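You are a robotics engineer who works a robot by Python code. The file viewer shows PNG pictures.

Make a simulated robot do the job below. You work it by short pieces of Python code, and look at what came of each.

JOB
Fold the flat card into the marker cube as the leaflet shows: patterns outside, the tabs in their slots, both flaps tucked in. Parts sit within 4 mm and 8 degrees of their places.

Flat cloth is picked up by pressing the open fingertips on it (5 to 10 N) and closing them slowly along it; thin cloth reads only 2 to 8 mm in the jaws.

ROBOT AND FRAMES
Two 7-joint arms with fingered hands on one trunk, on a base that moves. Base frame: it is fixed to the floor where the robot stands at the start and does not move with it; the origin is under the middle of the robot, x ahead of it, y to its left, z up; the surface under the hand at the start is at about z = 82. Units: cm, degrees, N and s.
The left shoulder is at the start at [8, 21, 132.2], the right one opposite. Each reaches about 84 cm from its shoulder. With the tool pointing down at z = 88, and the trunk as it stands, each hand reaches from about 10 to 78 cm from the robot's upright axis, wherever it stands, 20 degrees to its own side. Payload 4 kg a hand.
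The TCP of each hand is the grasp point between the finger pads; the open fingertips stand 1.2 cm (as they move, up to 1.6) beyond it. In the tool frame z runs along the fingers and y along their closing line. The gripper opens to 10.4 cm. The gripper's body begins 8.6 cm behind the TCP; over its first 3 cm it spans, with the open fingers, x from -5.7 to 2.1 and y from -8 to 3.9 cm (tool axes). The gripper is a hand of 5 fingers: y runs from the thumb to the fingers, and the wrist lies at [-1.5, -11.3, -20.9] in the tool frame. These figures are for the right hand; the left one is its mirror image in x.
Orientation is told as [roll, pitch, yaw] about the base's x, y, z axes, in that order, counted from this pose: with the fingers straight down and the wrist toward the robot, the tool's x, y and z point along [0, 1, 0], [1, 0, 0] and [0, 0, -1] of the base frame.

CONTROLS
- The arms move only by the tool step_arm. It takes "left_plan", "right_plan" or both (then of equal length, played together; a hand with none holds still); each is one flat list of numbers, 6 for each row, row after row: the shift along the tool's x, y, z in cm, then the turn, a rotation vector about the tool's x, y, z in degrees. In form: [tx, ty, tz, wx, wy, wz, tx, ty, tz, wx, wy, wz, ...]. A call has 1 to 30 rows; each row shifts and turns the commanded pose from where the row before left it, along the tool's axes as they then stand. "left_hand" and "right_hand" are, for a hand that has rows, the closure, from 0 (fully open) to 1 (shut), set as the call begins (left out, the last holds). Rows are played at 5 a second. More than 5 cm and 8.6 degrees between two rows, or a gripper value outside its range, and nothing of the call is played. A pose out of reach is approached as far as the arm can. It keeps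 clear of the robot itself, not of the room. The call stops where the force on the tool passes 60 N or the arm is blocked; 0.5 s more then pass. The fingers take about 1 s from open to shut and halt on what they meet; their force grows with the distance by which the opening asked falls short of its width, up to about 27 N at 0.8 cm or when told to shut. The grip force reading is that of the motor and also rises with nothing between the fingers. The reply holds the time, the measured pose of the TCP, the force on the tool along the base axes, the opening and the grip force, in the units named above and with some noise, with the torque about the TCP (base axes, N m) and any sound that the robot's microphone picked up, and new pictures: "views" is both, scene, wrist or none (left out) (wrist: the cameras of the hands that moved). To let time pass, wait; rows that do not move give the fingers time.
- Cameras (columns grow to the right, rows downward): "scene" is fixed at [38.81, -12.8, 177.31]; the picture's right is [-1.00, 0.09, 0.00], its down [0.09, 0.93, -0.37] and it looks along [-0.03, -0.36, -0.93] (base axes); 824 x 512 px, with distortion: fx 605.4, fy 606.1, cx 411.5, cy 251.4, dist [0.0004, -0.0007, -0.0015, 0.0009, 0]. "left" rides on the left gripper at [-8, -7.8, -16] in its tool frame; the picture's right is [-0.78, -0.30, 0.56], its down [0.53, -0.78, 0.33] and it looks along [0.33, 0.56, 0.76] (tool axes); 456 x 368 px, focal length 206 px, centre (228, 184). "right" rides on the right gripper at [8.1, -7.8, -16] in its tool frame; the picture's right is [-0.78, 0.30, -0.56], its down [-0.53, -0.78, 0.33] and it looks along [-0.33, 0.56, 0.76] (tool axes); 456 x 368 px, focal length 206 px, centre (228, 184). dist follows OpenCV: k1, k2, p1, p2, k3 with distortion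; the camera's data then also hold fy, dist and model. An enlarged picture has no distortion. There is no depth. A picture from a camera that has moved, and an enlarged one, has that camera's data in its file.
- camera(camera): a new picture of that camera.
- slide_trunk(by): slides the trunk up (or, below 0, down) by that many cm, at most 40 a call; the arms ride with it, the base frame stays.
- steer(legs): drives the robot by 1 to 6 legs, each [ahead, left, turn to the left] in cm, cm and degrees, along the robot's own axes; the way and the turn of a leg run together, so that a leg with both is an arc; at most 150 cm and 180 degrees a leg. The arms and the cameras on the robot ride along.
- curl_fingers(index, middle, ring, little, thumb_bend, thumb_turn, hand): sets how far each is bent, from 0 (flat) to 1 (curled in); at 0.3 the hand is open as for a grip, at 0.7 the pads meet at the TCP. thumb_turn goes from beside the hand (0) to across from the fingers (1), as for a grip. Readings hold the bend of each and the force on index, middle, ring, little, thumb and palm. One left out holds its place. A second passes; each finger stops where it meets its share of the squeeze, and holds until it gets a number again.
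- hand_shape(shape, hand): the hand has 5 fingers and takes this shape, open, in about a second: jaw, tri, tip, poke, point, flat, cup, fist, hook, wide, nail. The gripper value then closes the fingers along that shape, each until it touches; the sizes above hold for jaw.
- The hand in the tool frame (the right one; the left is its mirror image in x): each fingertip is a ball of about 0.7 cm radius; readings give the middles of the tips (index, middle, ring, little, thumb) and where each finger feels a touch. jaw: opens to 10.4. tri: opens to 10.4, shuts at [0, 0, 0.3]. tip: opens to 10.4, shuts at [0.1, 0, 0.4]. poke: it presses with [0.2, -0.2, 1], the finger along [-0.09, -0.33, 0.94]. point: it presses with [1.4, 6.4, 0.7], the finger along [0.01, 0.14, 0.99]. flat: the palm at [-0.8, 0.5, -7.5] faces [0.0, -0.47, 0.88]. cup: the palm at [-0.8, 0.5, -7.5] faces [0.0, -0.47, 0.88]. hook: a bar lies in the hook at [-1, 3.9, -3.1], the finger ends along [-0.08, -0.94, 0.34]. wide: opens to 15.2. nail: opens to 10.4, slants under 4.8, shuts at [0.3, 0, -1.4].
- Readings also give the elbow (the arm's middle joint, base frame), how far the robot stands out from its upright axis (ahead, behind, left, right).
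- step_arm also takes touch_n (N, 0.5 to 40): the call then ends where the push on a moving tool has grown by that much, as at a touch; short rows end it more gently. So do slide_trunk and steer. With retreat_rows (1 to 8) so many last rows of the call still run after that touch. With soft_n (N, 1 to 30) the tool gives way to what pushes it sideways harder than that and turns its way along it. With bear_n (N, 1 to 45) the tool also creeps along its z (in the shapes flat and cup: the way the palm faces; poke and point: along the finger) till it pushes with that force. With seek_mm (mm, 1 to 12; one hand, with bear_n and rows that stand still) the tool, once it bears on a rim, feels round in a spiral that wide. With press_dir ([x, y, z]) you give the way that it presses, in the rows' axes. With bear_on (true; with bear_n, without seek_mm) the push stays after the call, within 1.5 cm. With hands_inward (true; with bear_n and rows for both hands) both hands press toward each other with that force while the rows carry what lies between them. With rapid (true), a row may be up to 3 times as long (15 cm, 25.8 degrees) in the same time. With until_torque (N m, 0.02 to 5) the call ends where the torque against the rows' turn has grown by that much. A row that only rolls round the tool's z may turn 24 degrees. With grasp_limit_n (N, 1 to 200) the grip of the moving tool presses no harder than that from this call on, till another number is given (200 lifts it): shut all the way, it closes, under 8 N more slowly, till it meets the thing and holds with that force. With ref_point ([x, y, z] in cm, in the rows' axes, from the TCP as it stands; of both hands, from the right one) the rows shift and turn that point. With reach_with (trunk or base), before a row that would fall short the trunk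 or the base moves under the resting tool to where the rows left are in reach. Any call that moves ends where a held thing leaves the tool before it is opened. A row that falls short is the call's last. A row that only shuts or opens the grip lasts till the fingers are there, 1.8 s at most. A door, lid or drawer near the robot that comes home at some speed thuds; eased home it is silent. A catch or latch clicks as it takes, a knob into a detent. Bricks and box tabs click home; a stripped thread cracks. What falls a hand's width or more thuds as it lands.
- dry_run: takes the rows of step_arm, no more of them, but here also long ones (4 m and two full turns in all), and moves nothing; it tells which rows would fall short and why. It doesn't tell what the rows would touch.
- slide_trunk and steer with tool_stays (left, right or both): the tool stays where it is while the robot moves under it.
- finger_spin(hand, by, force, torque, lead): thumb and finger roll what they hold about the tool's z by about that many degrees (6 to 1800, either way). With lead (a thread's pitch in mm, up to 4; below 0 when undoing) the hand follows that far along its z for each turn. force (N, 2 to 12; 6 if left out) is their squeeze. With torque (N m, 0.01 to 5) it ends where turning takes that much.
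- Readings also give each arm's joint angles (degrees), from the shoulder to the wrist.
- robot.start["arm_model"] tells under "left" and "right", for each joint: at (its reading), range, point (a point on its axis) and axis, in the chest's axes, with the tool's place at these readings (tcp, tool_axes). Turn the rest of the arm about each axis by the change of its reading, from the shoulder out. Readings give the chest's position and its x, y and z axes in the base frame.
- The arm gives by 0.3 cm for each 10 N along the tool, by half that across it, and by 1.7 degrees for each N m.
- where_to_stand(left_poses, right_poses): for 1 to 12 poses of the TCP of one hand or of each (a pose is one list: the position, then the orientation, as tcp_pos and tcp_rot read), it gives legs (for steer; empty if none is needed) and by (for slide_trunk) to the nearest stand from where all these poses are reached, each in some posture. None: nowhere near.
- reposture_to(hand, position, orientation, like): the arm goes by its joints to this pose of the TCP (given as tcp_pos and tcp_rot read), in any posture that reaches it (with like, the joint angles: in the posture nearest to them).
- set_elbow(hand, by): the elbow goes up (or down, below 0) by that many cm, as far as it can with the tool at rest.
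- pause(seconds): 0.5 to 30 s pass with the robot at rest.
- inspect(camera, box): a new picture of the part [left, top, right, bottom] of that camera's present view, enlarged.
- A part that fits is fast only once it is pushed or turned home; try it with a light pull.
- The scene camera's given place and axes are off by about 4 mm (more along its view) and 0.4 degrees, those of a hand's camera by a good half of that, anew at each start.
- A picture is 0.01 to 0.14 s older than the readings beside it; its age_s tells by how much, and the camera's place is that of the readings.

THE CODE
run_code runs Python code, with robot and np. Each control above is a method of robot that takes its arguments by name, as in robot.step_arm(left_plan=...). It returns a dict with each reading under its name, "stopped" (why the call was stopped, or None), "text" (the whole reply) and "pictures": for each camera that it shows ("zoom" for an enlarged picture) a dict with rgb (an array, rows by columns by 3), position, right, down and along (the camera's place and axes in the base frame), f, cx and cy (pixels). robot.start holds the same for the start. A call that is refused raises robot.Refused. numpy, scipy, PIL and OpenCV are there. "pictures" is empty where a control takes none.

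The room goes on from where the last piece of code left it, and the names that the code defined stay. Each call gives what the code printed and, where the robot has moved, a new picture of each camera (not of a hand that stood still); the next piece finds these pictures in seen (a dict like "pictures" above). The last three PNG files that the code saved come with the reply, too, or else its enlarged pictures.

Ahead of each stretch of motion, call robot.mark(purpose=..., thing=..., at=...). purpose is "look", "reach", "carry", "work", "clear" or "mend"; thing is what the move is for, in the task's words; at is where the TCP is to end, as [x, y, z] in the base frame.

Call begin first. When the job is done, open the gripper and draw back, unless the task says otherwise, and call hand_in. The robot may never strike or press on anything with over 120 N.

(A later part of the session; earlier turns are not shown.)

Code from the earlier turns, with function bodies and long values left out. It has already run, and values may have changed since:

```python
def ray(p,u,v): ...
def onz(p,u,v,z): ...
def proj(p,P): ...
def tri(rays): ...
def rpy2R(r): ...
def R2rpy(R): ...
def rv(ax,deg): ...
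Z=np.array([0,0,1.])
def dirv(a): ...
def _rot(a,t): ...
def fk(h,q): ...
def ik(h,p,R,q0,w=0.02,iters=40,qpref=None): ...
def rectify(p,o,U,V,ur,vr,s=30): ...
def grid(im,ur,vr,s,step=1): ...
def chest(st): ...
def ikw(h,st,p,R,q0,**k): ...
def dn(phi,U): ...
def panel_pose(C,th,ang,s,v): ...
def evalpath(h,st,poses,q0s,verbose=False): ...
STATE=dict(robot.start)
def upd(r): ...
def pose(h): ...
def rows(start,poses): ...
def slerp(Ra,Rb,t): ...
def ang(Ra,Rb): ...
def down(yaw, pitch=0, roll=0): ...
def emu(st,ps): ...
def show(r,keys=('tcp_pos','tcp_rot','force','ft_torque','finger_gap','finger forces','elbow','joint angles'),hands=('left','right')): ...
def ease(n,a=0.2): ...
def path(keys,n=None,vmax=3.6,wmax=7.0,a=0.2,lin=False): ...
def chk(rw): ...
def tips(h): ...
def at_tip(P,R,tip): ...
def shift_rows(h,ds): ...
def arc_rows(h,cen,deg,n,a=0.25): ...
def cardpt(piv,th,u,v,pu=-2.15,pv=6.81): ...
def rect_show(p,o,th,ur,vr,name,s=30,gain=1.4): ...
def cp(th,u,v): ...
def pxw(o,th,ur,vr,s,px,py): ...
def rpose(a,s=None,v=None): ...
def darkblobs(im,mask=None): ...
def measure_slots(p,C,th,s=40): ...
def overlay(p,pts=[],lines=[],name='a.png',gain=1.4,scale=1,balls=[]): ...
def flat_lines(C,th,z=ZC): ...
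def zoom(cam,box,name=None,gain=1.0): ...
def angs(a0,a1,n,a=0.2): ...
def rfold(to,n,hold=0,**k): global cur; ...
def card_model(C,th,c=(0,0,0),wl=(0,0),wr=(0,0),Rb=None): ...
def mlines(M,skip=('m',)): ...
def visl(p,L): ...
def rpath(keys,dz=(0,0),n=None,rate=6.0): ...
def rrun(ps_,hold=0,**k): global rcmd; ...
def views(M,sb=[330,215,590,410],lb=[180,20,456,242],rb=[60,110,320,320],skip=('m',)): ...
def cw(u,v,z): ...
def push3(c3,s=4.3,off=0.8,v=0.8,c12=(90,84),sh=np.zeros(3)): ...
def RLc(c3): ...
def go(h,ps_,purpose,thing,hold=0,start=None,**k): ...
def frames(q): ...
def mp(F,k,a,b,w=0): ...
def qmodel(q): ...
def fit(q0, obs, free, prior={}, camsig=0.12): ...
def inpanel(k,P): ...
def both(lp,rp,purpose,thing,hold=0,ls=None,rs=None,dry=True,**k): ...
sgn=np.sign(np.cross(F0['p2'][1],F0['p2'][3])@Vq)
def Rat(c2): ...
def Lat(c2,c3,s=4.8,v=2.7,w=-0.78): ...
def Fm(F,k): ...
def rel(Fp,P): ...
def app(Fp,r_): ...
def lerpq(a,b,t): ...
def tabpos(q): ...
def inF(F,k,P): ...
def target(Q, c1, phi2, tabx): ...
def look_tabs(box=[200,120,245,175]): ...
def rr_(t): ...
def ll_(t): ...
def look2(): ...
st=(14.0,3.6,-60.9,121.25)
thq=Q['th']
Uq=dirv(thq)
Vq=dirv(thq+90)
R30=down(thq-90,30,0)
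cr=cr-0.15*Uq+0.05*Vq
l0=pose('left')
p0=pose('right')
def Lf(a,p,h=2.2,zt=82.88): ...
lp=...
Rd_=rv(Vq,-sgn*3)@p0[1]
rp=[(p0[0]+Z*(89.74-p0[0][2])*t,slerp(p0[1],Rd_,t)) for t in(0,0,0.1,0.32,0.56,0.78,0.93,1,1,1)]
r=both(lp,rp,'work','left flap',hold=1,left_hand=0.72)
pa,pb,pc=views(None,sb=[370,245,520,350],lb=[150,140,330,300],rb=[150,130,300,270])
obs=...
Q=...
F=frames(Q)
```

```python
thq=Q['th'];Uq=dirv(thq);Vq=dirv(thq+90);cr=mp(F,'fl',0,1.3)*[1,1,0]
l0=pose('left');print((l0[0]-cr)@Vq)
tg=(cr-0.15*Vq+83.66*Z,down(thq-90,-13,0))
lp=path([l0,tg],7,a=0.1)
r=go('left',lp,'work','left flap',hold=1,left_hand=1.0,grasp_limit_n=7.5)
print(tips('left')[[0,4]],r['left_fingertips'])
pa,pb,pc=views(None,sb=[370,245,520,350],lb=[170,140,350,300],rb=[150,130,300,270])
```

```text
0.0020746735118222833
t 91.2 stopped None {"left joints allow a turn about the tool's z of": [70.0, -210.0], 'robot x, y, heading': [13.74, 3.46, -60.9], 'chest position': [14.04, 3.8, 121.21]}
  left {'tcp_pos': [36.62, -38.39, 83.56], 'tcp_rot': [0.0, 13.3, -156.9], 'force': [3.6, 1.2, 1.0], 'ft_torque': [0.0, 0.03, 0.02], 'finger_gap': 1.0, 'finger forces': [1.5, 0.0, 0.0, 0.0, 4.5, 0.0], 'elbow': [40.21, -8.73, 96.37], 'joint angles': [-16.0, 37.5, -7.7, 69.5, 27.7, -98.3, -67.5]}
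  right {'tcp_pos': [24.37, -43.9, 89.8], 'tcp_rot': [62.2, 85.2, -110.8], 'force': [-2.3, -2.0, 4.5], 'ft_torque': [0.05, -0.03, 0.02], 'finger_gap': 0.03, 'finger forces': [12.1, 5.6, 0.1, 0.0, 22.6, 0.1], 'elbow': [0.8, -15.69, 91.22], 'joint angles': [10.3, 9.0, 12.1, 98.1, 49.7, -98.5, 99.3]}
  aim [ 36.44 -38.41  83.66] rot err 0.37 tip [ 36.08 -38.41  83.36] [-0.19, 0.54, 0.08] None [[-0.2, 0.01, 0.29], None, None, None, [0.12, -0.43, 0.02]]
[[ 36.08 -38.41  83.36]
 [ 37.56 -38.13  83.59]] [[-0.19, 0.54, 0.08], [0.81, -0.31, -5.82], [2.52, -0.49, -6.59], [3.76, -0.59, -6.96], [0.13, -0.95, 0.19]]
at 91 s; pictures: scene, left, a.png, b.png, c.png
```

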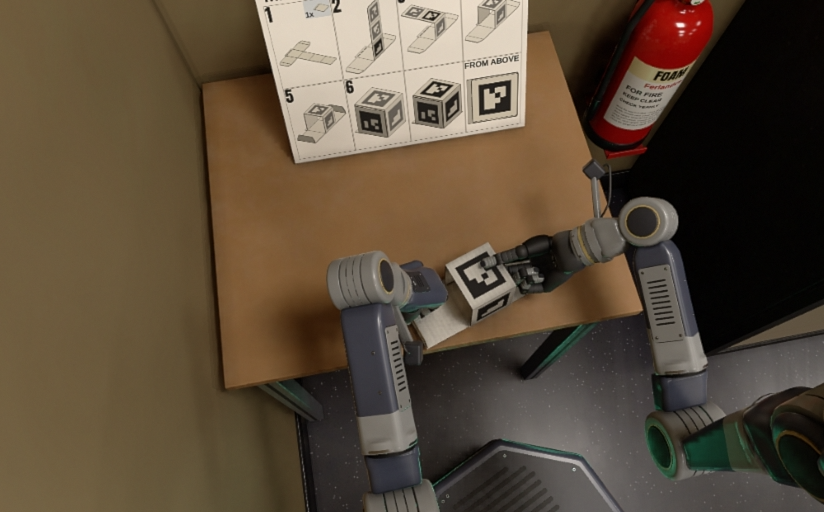

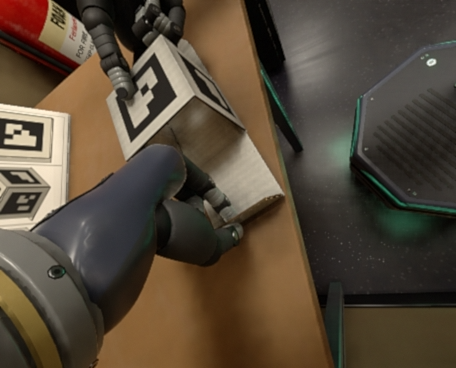

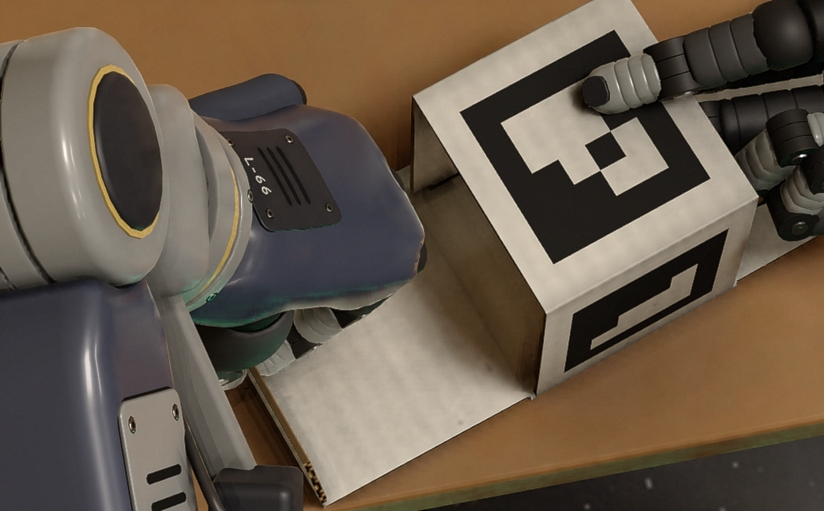

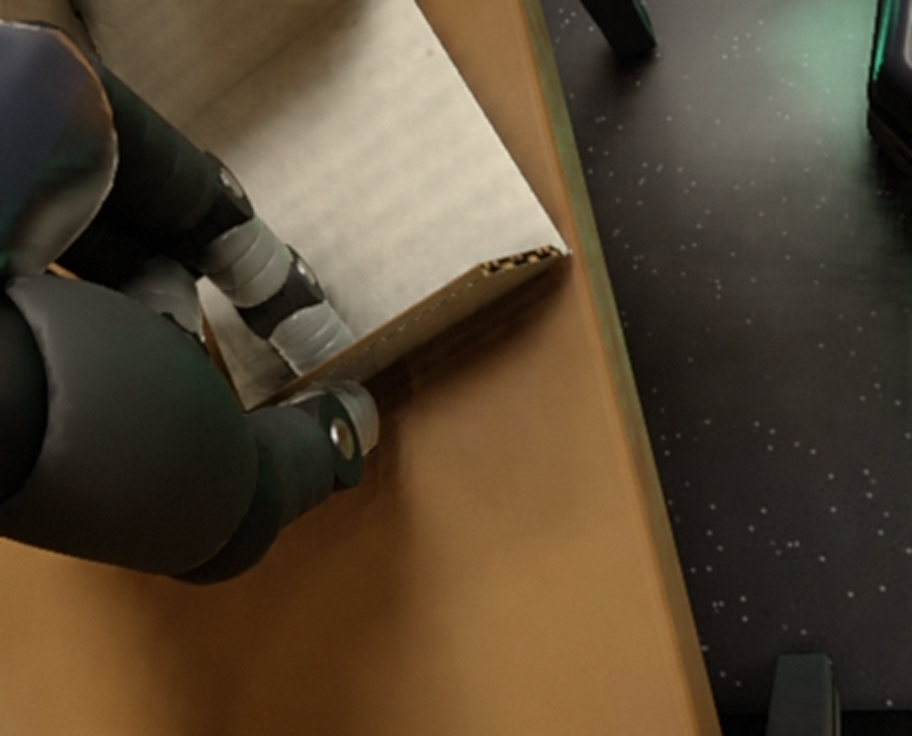

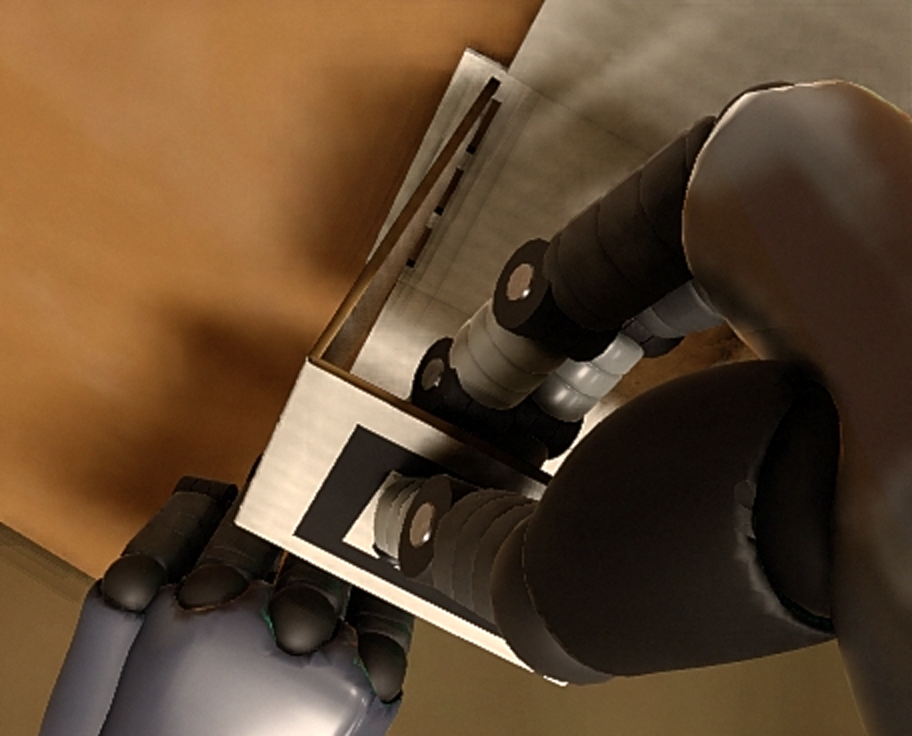

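```python
l0=pose('left')
tg=(l0[0]-0.33*Vq+0.05*Z,down(thq-90,-17,0))
r=go('left',path([l0,tg],3,a=0),'work','left flap',hold=1,left_hand=1.0,grasp_limit_n=12)
pb=zoom('left',[170,140,350,300]);overlay(pb,name='a.png',scale=2)
print(tips('left')[[0,4]])
```

```text
t 92.5 stopped None {"left joints allow a turn about the tool's z of": [70.0, -200.0], 'robot x, y, heading': [13.74, 3.46, -60.9], 'chest position': [14.04, 3.79, 121.21]}
  left {'tcp_pos': [36.25, -38.38, 83.73], 'tcp_rot': [-0.1, 16.9, -157.2], 'force': [3.0, 0.0, 0.2], 'ft_torque': [-0.01, -0.03, 0.01], 'finger_gap': 0.62, 'finger forces': [5.8, 0.0, 0.0, 0.0, 9.8, 0.1], 'elbow': [40.04, -9.84, 96.25], 'joint angles': [-17.2, 38.8, -9.4, 68.4, 25.2, -99.0, -65.6]}
  right {'tcp_pos': [24.37, -43.9, 89.8], 'tcp_rot': [62.1, 85.3, -110.9], 'force': [-3.2, -1.4, 5.9], 'ft_torque': [0.06, -0.04, 0.06], 'finger_gap': 0.03, 'finger forces': [12.2, 5.6, 0.0, 0.0, 22.8, 0.0], 'elbow': [0.8, -15.69, 91.22], 'joint angles': [10.3, 9.0, 12.1, 98.1, 49.7, -98.5, 99.3]}
  aim [ 36.32 -38.52  83.61] rot err 0.15 tip [ 35.76 -38.36  83.39] [-0.21, 0.52, 0.2] None [[-0.2, -0.02, 0.25], None, None, None, [-0.04, -0.33, 0.17]]
[[ 35.76 -38.36  83.39]
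 [ 36.99 -38.12  83.7 ]]
at 92 s; pictures: scene, left, a.png
```

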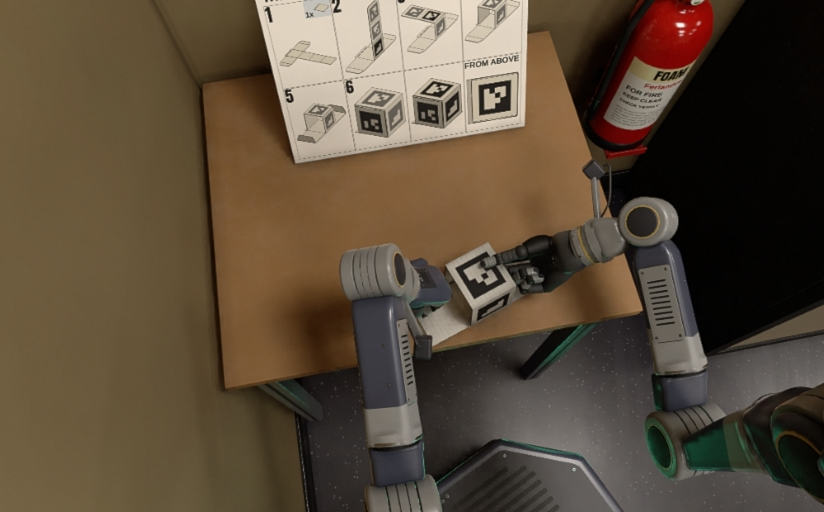

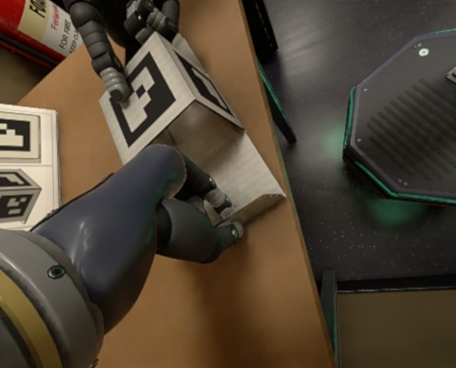

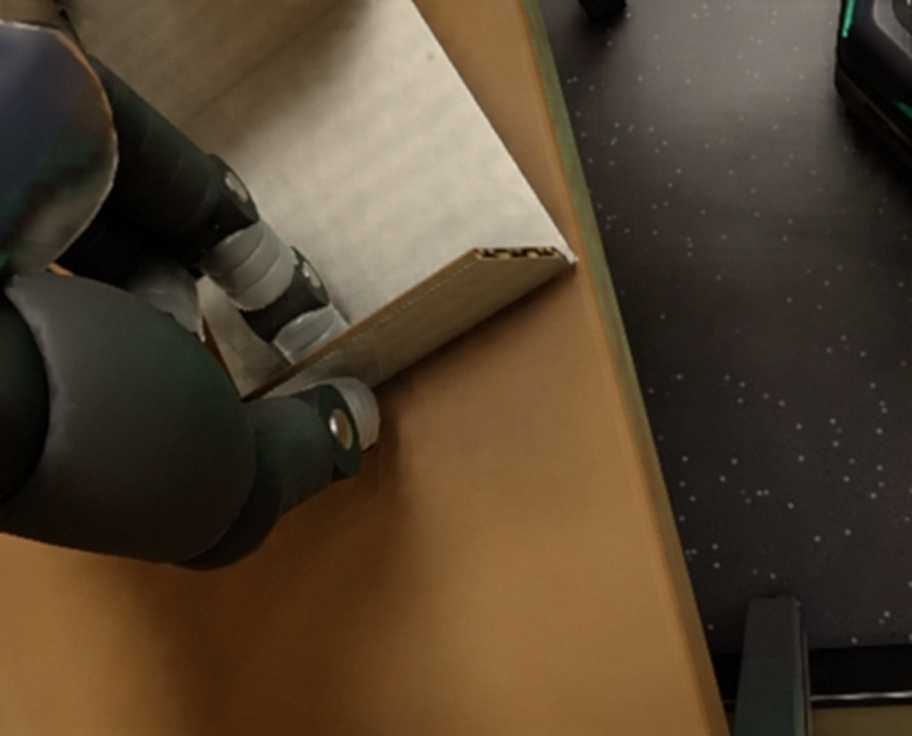

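```python
l0=pose('left')
lk=[l0,(l0[0]+0.5*Vq+0.6*Z,down(thq-90,-6,0)),(l0[0]+0.8*Vq+5.5*Z,down(thq-88,0,0))]
r=go('left',path(lk,6),'clear','left flap',left_hand=0.6)
pb=zoom('left',[170,140,370,330]);overlay(pb,name='a.png',scale=2)
p0=pose('right');zt=p0[1][:,2]
rp=[(p0[0]+0.15*Z,p0[1]),(p0[0]+0.25*Z,p0[1])]+path([(p0[0]+0.25*Z,p0[1]),(p0[0]-5.0*zt+0.6*Z,p0[1])],4)
r=go('right',rp,'clear','folded tube',right_hand=0.75)
pa,pb,pc=views(None,sb=[380,220,560,360],lb=[100,40,400,330],rb=[130,30,400,270])
```

```text
t 94.1 stopped None {"left joints allow a turn about the tool's z of": [120.0, -250.0], 'robot x, y, heading': [13.74, 3.46, -60.9], 'chest position': [14.02, 3.8, 121.21]}
  left {'tcp_pos': [36.92, -38.19, 89.24], 'tcp_rot': [-0.4, 0.0, -155.3], 'force': [-0.6, -0.8, -0.2], 'ft_torque': [-0.03, -0.01, -0.01], 'finger_gap': 4.21, 'finger forces': [0.0, 0.0, 0.1, 0.0, 0.0, 0.0], 'elbow': [41.06, -9.08, 96.45], 'joint angles': [-12.7, 37.9, -1.5, 75.9, 38.5, -103.3, -67.8]}
  right {'tcp_pos': [24.38, -43.75, 89.77], 'tcp_rot': [61.8, 85.3, -111.1], 'force': [-2.4, -0.2, 3.8], 'ft_torque': [0.03, -0.05, 0.05], 'finger_gap': 0.03, 'finger forces': [12.6, 5.6, 0.0, 0.0, 22.4, 0.0], 'elbow': [0.8, -15.4, 91.07], 'joint angles': [10.2, 8.9, 12.1, 98.1, 49.7, -98.5, 99.4]}
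  aim [ 36.99 -38.07  89.23] rot err 0.44 tip [ 34.48 -39.29  88.84] [-0.02, 2.68, 0.4] None None
t 95.8 stopped None {"right joints allow a turn about the tool's z of": [110.0, -180.0], 'robot x, y, heading': [13.74, 3.46, -60.9], 'chest position': [14.04, 3.75, 121.21]}
  left {'tcp_pos': [36.93, -38.21, 89.29], 'tcp_rot': [-0.4, 0.1, -155.4], 'force': [-0.6, -0.3, 0.9], 'ft_torque': [0.01, 0.02, -0.01], 'finger_gap': 4.21, 'finger forces': [0.0, 0.0, 0.0, 0.1, 0.0, 0.1], 'elbow': [41.07, -8.64, 96.32], 'joint angles': [-12.7, 37.9, -1.5, 76.0, 38.4, -103.5, -67.7]}
  right {'tcp_pos': [19.55, -44.16, 90.43], 'tcp_rot': [58.6, 85.5, -114.2], 'force': [-0.6, 0.1, 0.3], 'ft_torque': [-0.03, -0.02, 0.0], 'finger_gap': 2.46, 'finger forces': [0.0, 0.1, 0.1, 0.0, 0.0, 0.0], 'elbow': [0.92, -16.17, 91.29], 'joint angles': [16.0, 9.9, 16.0, 98.6, 50.5, -106.9, 94.5]}
  aim [ 19.42 -44.36  90.56] rot err 0.34 tip [ 20.05 -45.11  88.56] [0.88, 1.92, 0.45] None None
at 96 s; pictures: scene, right, left, a.png, b.png, c.png
```

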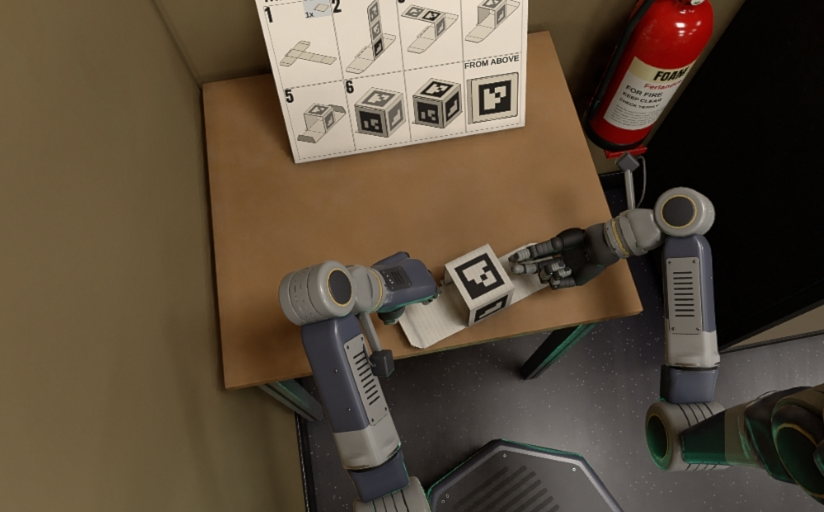

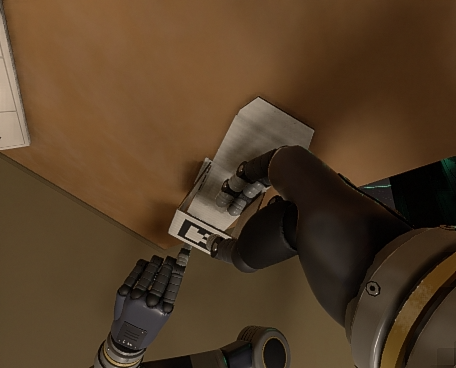

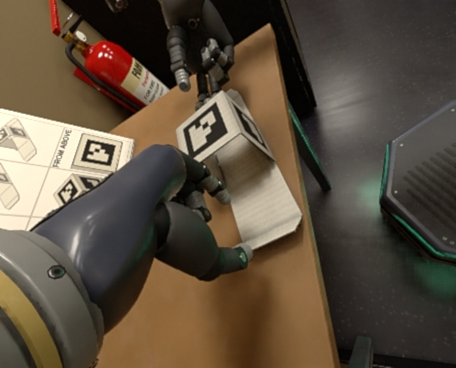

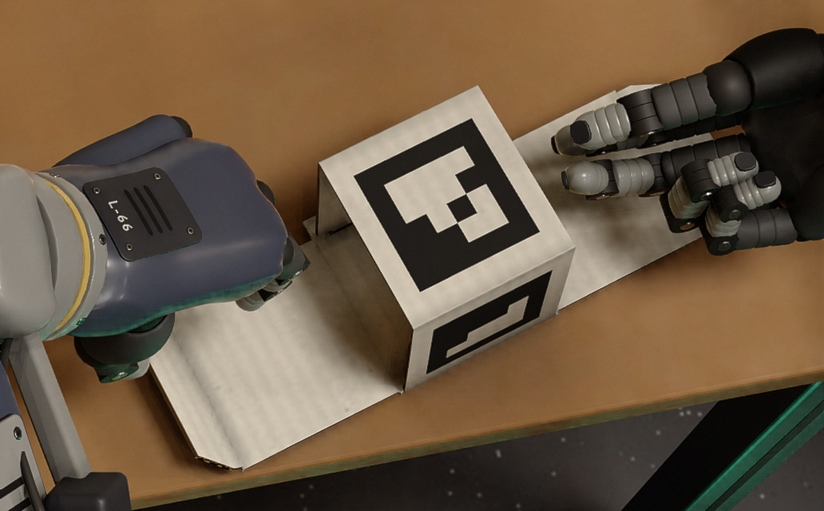

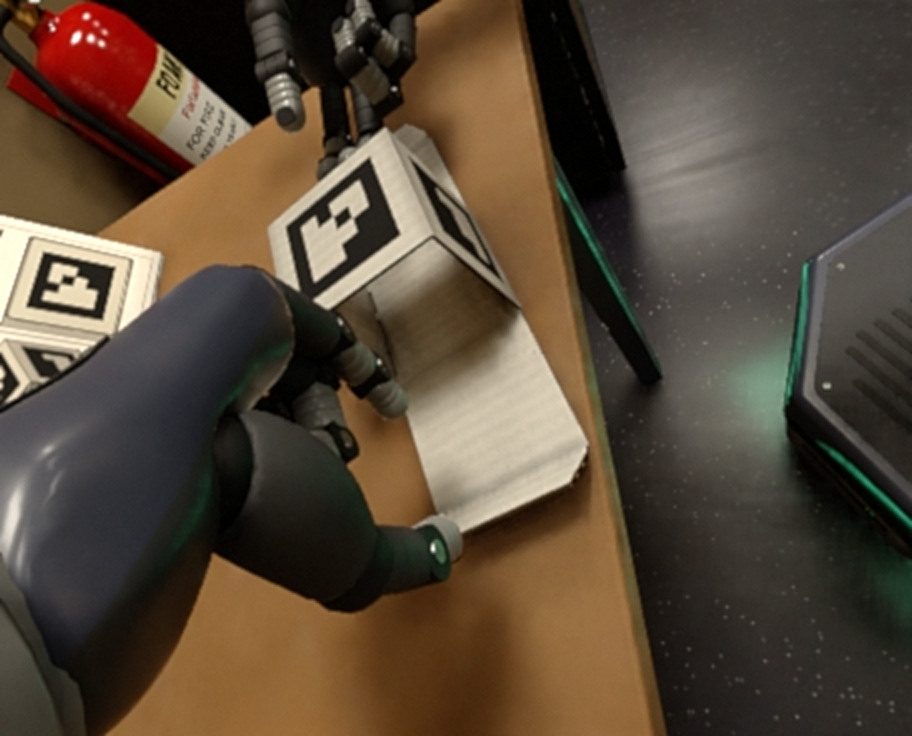

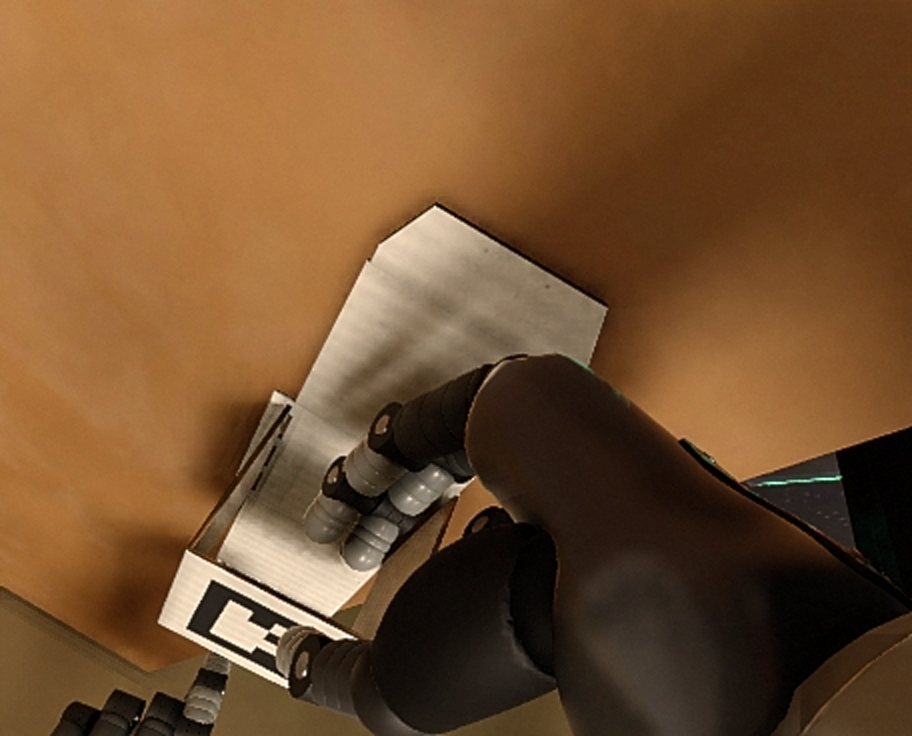

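```python
obs=[(pa,1,[('p2',-0.1,-3.82,-.1,575,248),('p2',-0.1,3.82,-.1,413,329),('p2',8.1,3.82,-.1,319,163),('p2',8.1,-3.82,-.1,478,86),('wl',7.8,-3.95,.1,245,469),('fl',2.8,-2.92,.1,198,456),('p2',1.2,2.8,-.1,420,292),('p2',1.2,-2.8,-.1,540,232),('p2',6.8,2.8,-.1,354,176),('p2',6.8,-2.8,-.1,471,118),('p1',-0.1,3.82,-.1,405,391),('p1',-0.1,-3.82,-.1,557,314),('b',4.95,4.08,.1,303,222),('p1',1.2,2.8,-.1,427,374),('p1',6.8,2.8,-.1,434,330),('p1',6.8,-2.8,-.1,551,271),('p1',1.2,-2.8,-.1,539,318),('wr',7.8,3.95,.1,614,91)]),
(pb,2,[('wl',7.8,-3.95,.1,587,441),('fl',2.8,-2.92,.1,572,480),('b',-4,4.08,.1,522,308),('p2',-.1,3.82,-.1,435,236),('p2',-.1,-3.82,-.1,386,129),('p2',8.1,-3.82,-.1,268,226),('p2',1.2,2.8,-.1,399,234),('p2',1.2,-2.8,-.1,369,159),('p2',6.8,-2.8,-.1,285,229)]),
(pc,2,[('b',4.95,-4.08,.1,273,393),('p2',8.1,-3.82,-.1,186,551),('p2',8.1,3.82,-.1,158,623),('p2',6.8,-2.8,-.1,210,579),('p2',6.8,2.8,-.1,188,628),('p3',7.88,-3.82,0,288,406),('wr',7.8,3.95,.1,367,260),('fr',2.8,2.92,.1,435,206),('fr',2.8,-2.92,.1,607,308)])]
Q=fit(dict(Q,z=82.15,rx=0,ry=0,fl=45,wl=0,wr=0),obs,['x','y','z','th','c1','c2','c3','fl'],prior={'z':(82.15,0.05)})
F=frames(Q);print(tabpos(Q),inF(F,'b',F['p2'][0]),inF(F,'b',F['p3'][0]))
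M=qmodel(Q)
for p,nm,sc,gn in((pa,'a.png',1,1.4),(pb,'b.png',2,1.4),(pc,'c.png',2,1.7)):overlay(p,lines=visl(p,mlines(M)),name=nm,scale=sc,gain=gn)
```

```text
{'x': 25.67, 'y': -41.62, 'z': 82.12, 'th': -68.02, 'c1': 94.87, 'c2': 85.29, 'c3': 93.51, 'fl': 48.65}
res [0.05, 0.08, 0.04, 0.1, 0.12, 0.1, 0.06, 0.07, 0.07, 0.08, 0.11, 0.16, 0.01, 0.03, 0.05, 0.07, 0.08, 0.02, 0.1, 0.11, 0.16, 0.18, 0.05, 0.11, 0.07, 0.09, 0.2, 0.04, 0.06, 0.08, 0.1, 0.06, 0.05, 0.02, 0.02, 0.01] cam [ 0.01  0.05  0.03  0.25  0.1   0.04 -0.29 -0.18  0.1 ]
[ 4.16 -0.   -0.15] [-3.32 -0.    7.97] [ 4.68 -0.    7.95]
at 96 s; pictures: a.png, b.png, c.png
```

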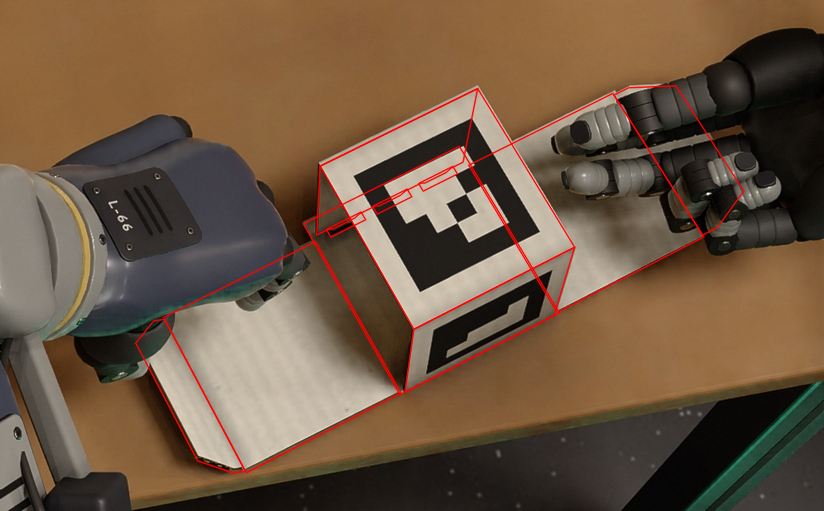

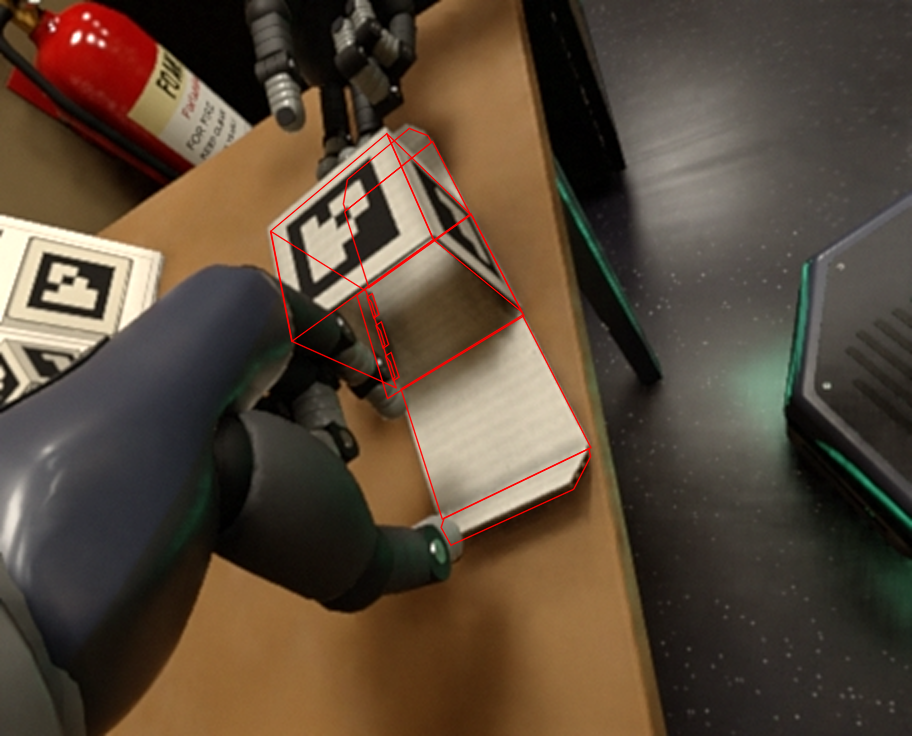

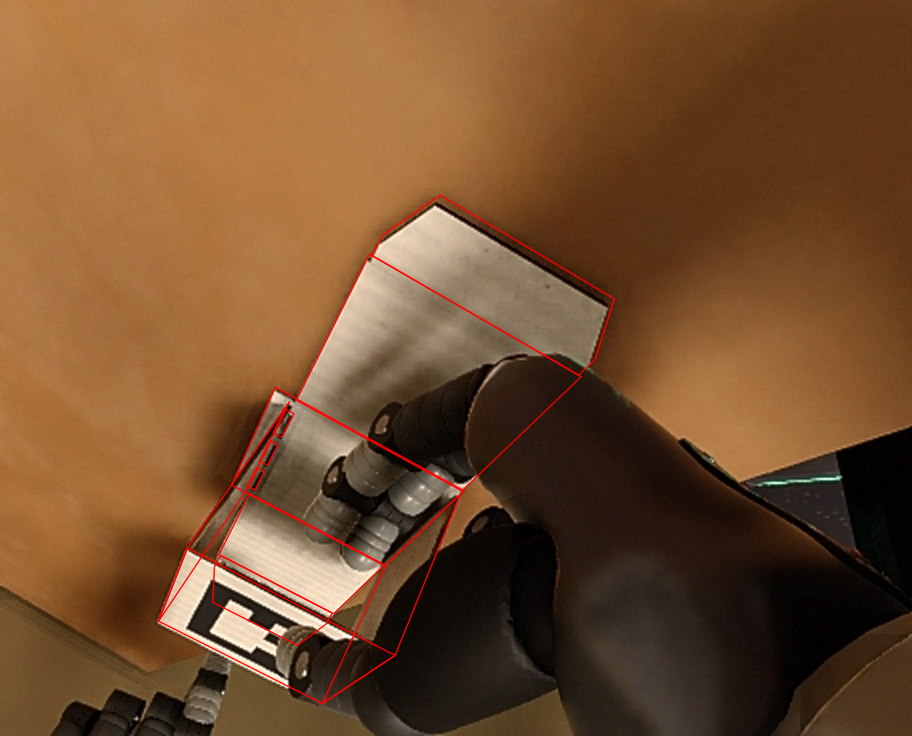

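```python
thq=Q['th'];Uq=dirv(thq);Vq=dirv(thq+90);Cq=np.array([Q['x'],Q['y'],0])
def qw(u,v,z): return Cq+u*Uq+v*Vq+z*Z
RLg=down(thq,0,6)
grip=(qw(0.6,1.3,88.85),RLg);above=(grip[0]+4.2*Z+0.4*Vq,RLg)
l0=pose('left');p0=pose('right')
def Rroll(yaw,pd,phi):
    z=dirv(yaw)*np.cos(np.radians(pd))-Z*np.sin(np.radians(pd));y=dirv(yaw)*np.sin(np.radians(pd))+Z*np.cos(np.radians(pd))
    return rv(z,phi)@np.c_[np.cross(y,z),y,z]
print(ang(Rroll(7,0,175),p0[1]),ang(Rroll(thq+90,70,0),down(thq+90,20,0)))
stageR=(qw(0,-14.5,89.8),down(thq+90,20,0))
rk=[p0,(qw(-0.3,-9.5,92),Rroll(9,8,150)),(qw(-0.5,-12.5,93.5),Rroll(13,30,100)),(qw(-0.3,-14,92.5),Rroll(18,55,50)),stageR]
n=29;rp=path(rk,n,a=0.08)
lk=[l0,(l0[0]+4.0*Z-1.5*Vq,slerp(l0[1],RLg,0.2)),(qw(0.8,5,94),slerp(l0[1],RLg,0.7)),above]
lp=path(lk,n)
rl=rows(l0,lp);rr=rows(p0,rp);print(chk(rl),chk(rr));print(robot.dry_run(left_plan=rl,right_plan=rr)['text'])
q=np.array(STATE['right_joint angles'])
for P,R in rp[::4]:
    q,e_,pts=ikw('right',st,P,R,q);print(np.round(P,1),np.round(q),round(e_,2),np.round(pts[3]),np.round(pts[5]),'cam',np.round(P+R@[8.1,-7.8,-16]))
```

```text
2.6145399722497693 8.294752467871888e-15
(29, np.float64(0.9), np.float64(3.53)) (29, np.float64(0.93), np.float64(7.2))
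every row is in reach
left fingertips at the last pose, as now bent (base frame): [[28.4, -44.1, 92.6], [28.6, -40.6, 97.7], [30.0, -39.7, 98.3], [31.1, -39.2, 98.8], [26.3, -38.9, 92.7]]
right fingertips at the last pose, as now bent (base frame): [[13.8, -45.5, 90.1], [14.3, -47.1, 90.0], [10.9, -50.3, 94.8], [10.8, -51.6, 95.4], [10.5, -47.7, 88.8]]
[ 19.2 -44.2  90.6] [  18.   10.   15.   99.   50. -106.   92.] 0.0 [  1. -16.  91.] [ -1. -44. 103.] cam [  5. -53. 100.]
[ 16.5 -45.   92.1] [ 21.   5.  16. 106.  50. -98.  68.] 0.0 [  0. -14.  91.] [ -4. -41. 104.] cam [  3. -50. 105.]
[ 14.8 -45.5  93.1] [ 23.   4.  16. 109.  52. -93.  40.] 0.0 [  0. -13.  91.] [ -5. -40. 105.] cam [  3. -46. 109.]
[ 13.7 -45.9  93.5] [ 25.   3.  17. 109.  57. -88.  10.] 0.0 [  0. -13.  91.] [ -6. -39. 104.] cam [  3. -41. 109.]
[ 13.  -46.3  93.1] [ 28.  10.  17. 102.  62. -96. -19.] 0.0 [  0. -17.  91.] [ -8. -43. 104.] cam [  2. -40. 108.]
[ 12.5 -46.6  92.4] [  31.   16.   13.   96.   64. -104.  -46.] 0.0 [ -0. -20.  92.] [ -8. -46. 105.] cam [  1. -39. 106.]
[ 12.3 -46.9  91.2] [  44.   26.   -8.   83.   70. -111.  -68.] 0.0 [ -4. -24.  93.] [ -6. -52. 105.] cam [ -2. -42. 104.]
[ 12.2 -47.   89.8] [  53.   34.  -30.   76.   77. -111.  -84.] 0.0 [ -8. -27.  95.] [ -4. -55. 106.] cam [ -3. -44. 102.]
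at 96 s; pictures: scene
```

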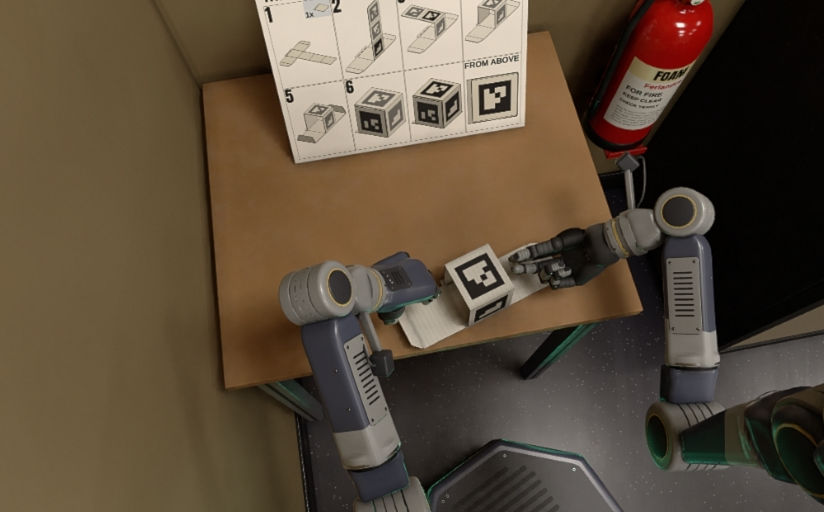

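```python
def RP(p,dy=0): return down(thq+90+dy,p,0)
later=[(qw(0,-13.5,84.8),RP(30)),(qw(0,-11.7,83.4),RP(5)),(qw(0,-11.3,83.7),RP(-17)),(qw(0,-12,89),RP(5)),(qw(0,-15.5,83.3),RP(45)),(qw(0,-10,89),RP(45)),(qw(0,-3.6,92),RP(45)),(qw(0,-5.3,90.7),RP(45)),(qw(0,-4.8,88.5),RP(45))]
print(robot.dry_run(right_plan=rows(p0,rp[::3]+[rp[-1]]+later))['text'])
for P,R in later:
    q,e_,pts=ikw('right',st,P,R,q);print(np.round(P,1),np.round(q),round(e_,2),np.round(pts[3]),np.round(pts[5]))
```

```text
every row is in reach
right fingertips at the last pose, as now bent (base frame): [[22.5, -42.0, 89.6], [23.0, -43.6, 89.5], [18.1, -47.5, 92.0], [17.9, -48.7, 92.3], [20.0, -43.9, 86.8]]
[ 13.1 -46.7  84.8] [  55.   32.  -33.   63.   83. -107.  -97.] 0.0 [ -8. -26.  95.] [ -5. -56.  97.]
[ 14.8 -46.   83.4] [  54.   31.  -45.   81.   65. -100.  -82.] 0.0 [ -8. -26.  95.] [  3. -52. 103.]
[ 15.2 -45.9  83.7] [  49.   35.  -56.   88.   50. -101.  -67.] 0.0 [ -8. -28.  96.] [ 11. -49. 107.]
[ 14.5 -46.1  89. ] [  56.   37.  -48.   86.   72. -103.  -74.] 0.0 [-10. -28.  97.] [  3. -52. 109.]
[ 11.3 -47.4  83.3] [  57.   38.  -41.   41.  100. -109. -110.] 0.0 [-10. -28.  97.] [ -9. -57.  90.]
[ 16.4 -45.4  89. ] [  59.   33.  -44.   62.  103. -104.  -95.] 0.0 [ -9. -26.  95.] [ -4. -55.  96.]
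[ 22.3 -43.   92. ] [ 56.  29. -47.  74. 103. -95. -86.] 0.0 [ -8. -25.  94.] [  2. -53.  99.]
[ 20.8 -43.6  90.7] [ 58.  30. -48.  70. 104. -97. -89.] 0.0 [ -9. -25.  95.] [  0. -54.  97.]
[ 21.2 -43.4  88.5] [ 58.  30. -50.  67. 104. -96. -93.] 0.0 [ -8. -25.  95.] [  1. -53.  95.]
at 96 s; pictures: scene
```

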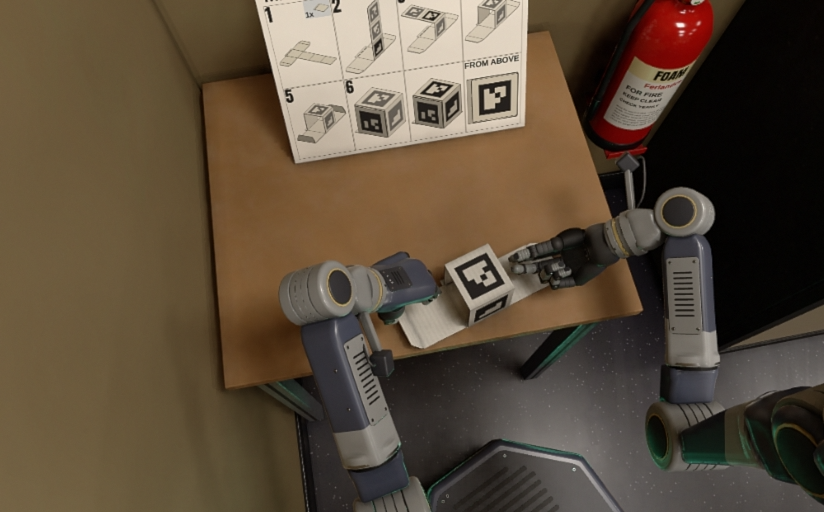

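```python
r=both(lp,rp,'reach','folded tube and right flap',ls=l0,rs=p0,right_hand=0.55)
if r:
    r=robot.hand_shape(shape='tri',hand='left');upd(r);print(r['left_fingertips'])
    print([np.round(inF(F,'b',t),2) for t in tips('left')])
    pa,pb,pc=views(qmodel(Q),sb=[380,200,600,370],lb=[130,90,380,340],rb=[100,60,350,310])
```

```text
(29, np.float64(0.9), np.float64(3.53)) (29, np.float64(0.93), np.float64(7.2))
t 102.0 stopped None {"left joints allow a turn about the tool's z of": [180.0, -140.0], "right joints allow a turn about the tool's z of": [150.0, -110.0], 'robot x, y, heading': [13.74, 3.46, -60.9], 'chest position': [13.82, 3.67, 121.34]}
  left {'tcp_pos': [27.41, -41.67, 92.92], 'tcp_rot': [-5.6, -0.2, -68.1], 'force': [-0.3, 0.0, 0.4], 'ft_torque': [-0.03, -0.02, -0.02], 'finger_gap': 4.21, 'finger forces': [0.0, 0.0, 0.0, 0.1, 0.0, 0.1], 'elbow': [32.84, -6.64, 94.64], 'joint angles': [-41.7, 32.4, -3.0, 92.6, -16.2, -91.4, 34.2]}
  right {'tcp_pos': [12.25, -47.11, 89.74], 'tcp_rot': [-0.4, -20.0, 22.2], 'force': [-0.3, 0.1, 0.0], 'ft_torque': [0.0, 0.03, 0.0], 'finger_gap': 4.59, 'finger forces': [0.0, 0.0, 0.1, 0.0, 0.0, 0.1], 'elbow': [-4.93, -26.65, 94.96], 'joint angles': [45.7, 32.1, -18.3, 77.0, 71.2, -115.6, -85.6]}
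  L err [-0.06 -0.13 -0.13] R err [ 0.03 -0.06 -0.06] None None None
[[-0.79, 5.71, 0.29], [0.96, 5.23, 0.38], [2.45, -0.74, -5.63], [3.58, -0.87, -6.25], [0.06, -5.82, 0.14]]
[array([ 6.41,  0.81, 10.6 ]), array([ 5.93,  2.54, 10.34]), array([-0.06,  4.62, 16.15]), array([-0.19,  5.8 , 16.66]), array([-5.12,  1.68, 10.62])]
at 104 s; pictures: scene, right, left, a.png, b.png, c.png
```

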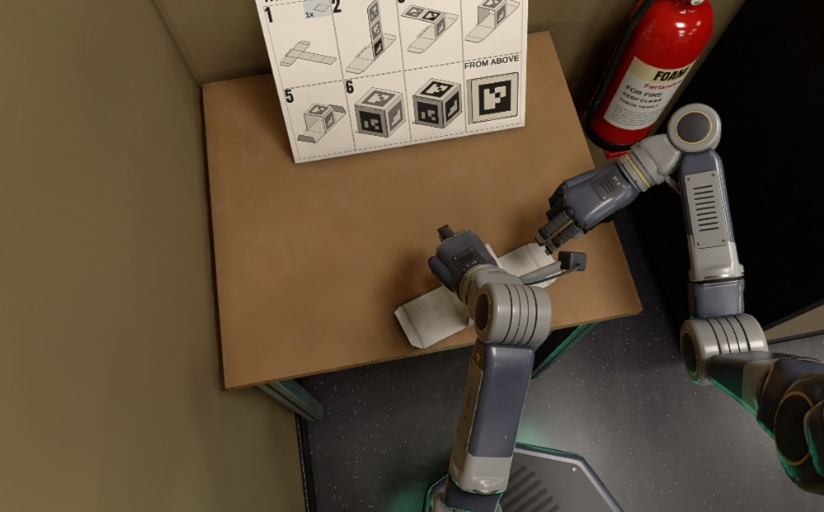

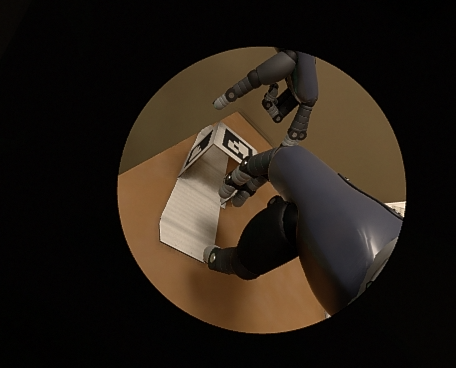

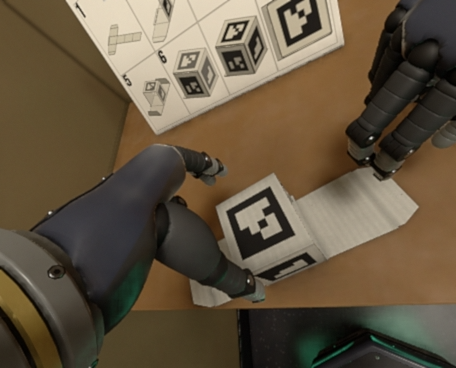

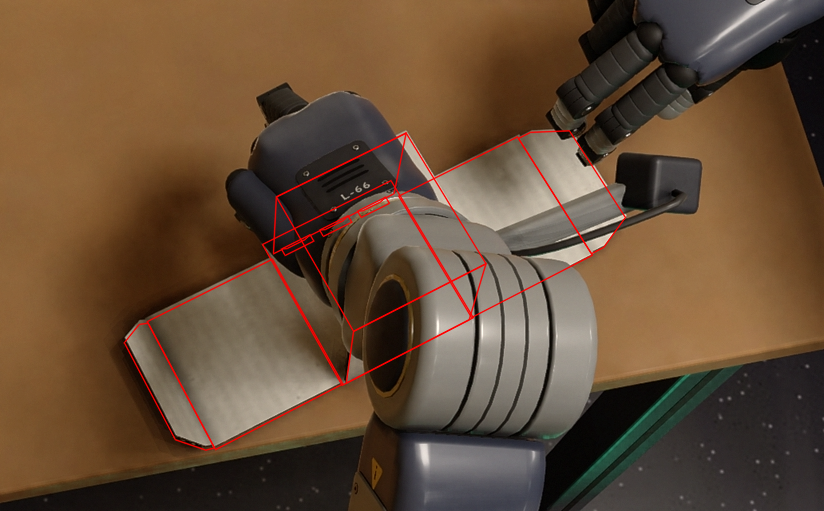

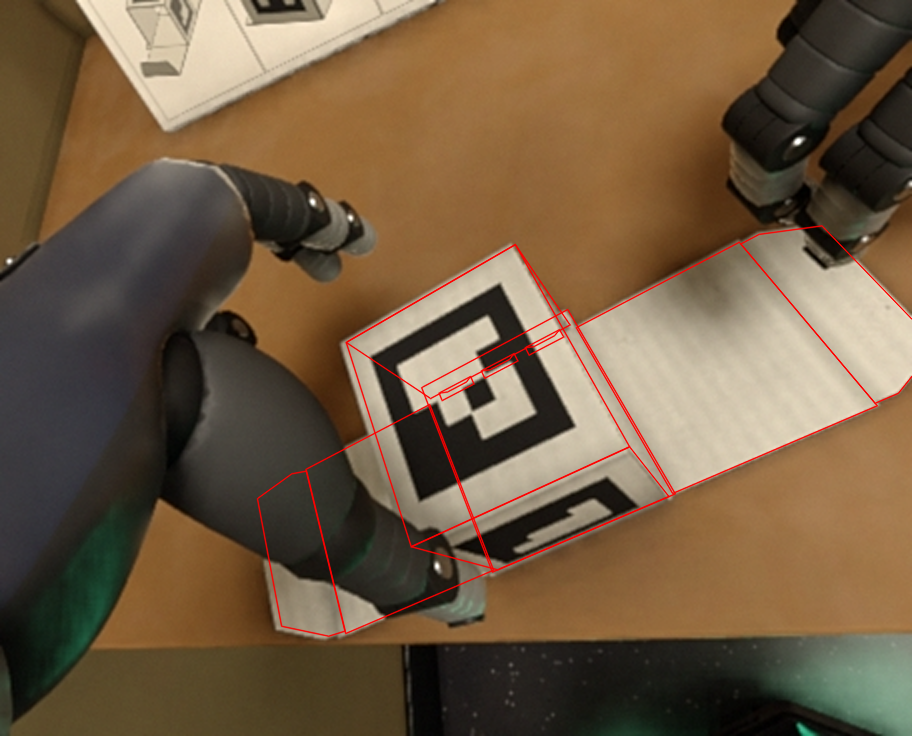

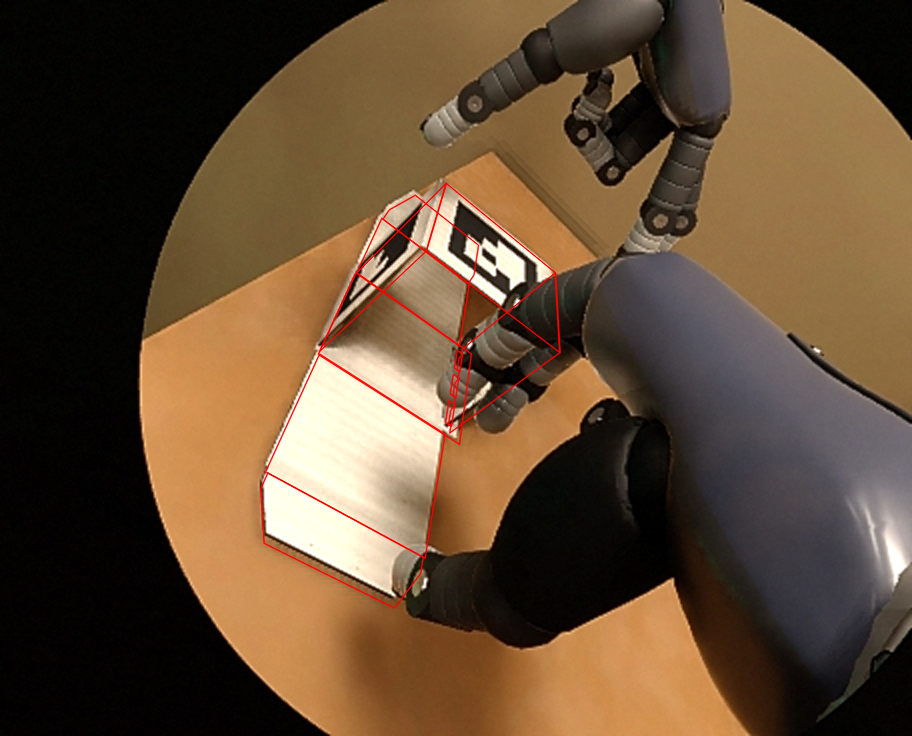

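```python
l0=pose('left')
r=go('left',path([l0,grip],5),'reach','folded tube')
robot.mark(purpose='reach',thing='folded tube',at=[float(x) for x in grip[0]])
r=robot.step_arm(left_plan=[0]*18,left_hand=1.0,grasp_limit_n=9);show(r,hands=['left']);print(r['left_fingertips'],r.get('left_touch'),r.get('heard'))
pa,pb,pc=views(qmodel(Q),sb=[380,200,600,370],lb=[160,90,440,316],rb=[130,100,330,280])
```

```text
t 105.1 stopped None {"left joints allow a turn about the tool's z of": [180.0, -130.0], 'robot x, y, heading': [13.74, 3.46, -60.9], 'chest position': [13.83, 3.68, 121.34]}
  left {'tcp_pos': [27.14, -41.75, 88.79], 'tcp_rot': [-6.3, -0.2, -67.7], 'force': [0.6, 0.3, 0.5], 'ft_torque': [-0.01, -0.01, -0.01], 'finger_gap': 9.56, 'finger forces': [0.0, 0.0, 0.0, 0.0, 0.0, 0.0], 'elbow': [33.5, -4.7, 93.88], 'joint angles': [-42.0, 27.9, -3.2, 89.9, -16.6, -84.3, 37.4]}
  right {'tcp_pos': [12.27, -47.1, 89.74], 'tcp_rot': [-0.4, -20.0, 22.0], 'force': [0.0, 0.4, -0.6], 'ft_torque': [0.02, 0.0, -0.03], 'finger_gap': 4.59, 'finger forces': [0.1, 0.0, 0.1, 0.0, 0.0, 0.2], 'elbow': [-4.93, -26.65, 94.96], 'joint angles': [45.6, 32.0, -18.2, 77.0, 71.2, -115.5, -85.6]}
  aim [ 27.1  -41.69  88.85] rot err 0.48 tip [ 28.55 -47.55  88.59] [-0.87, 5.9, 0.32] None None
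t 106.6 stopped None {"left joints allow a turn about the tool's z of": [180.0, -130.0], 'robot x, y, heading': [13.74, 3.46, -60.9], 'chest position': [13.83, 3.68, 121.34]}
  left {'tcp_pos': [27.13, -41.75, 88.81], 'tcp_rot': [-6.3, -0.2, -67.7], 'force': [0.3, 0.1, -0.9], 'ft_torque': [-0.02, 0.04, -0.02], 'finger_gap': 7.58, 'finger forces': [6.3, 3.9, 0.0, 0.0, 10.0, 0.0], 'elbow': [33.71, -4.96, 93.93], 'joint angles': [-42.0, 27.9, -3.2, 90.0, -16.6, -84.4, 37.4]}
[[-0.89, 4.74, 0.4], [0.94, 4.65, 0.41], [2.45, -0.67, -5.96], [3.46, -0.78, -6.45], [0.04, -4.61, 0.3]] [[-0.83, 4.23, 0.37], [0.98, 4.22, 0.27], None, None, [0.01, -3.94, 0.29]] None
at 107 s; pictures: scene, left, a.png, b.png, c.png
```

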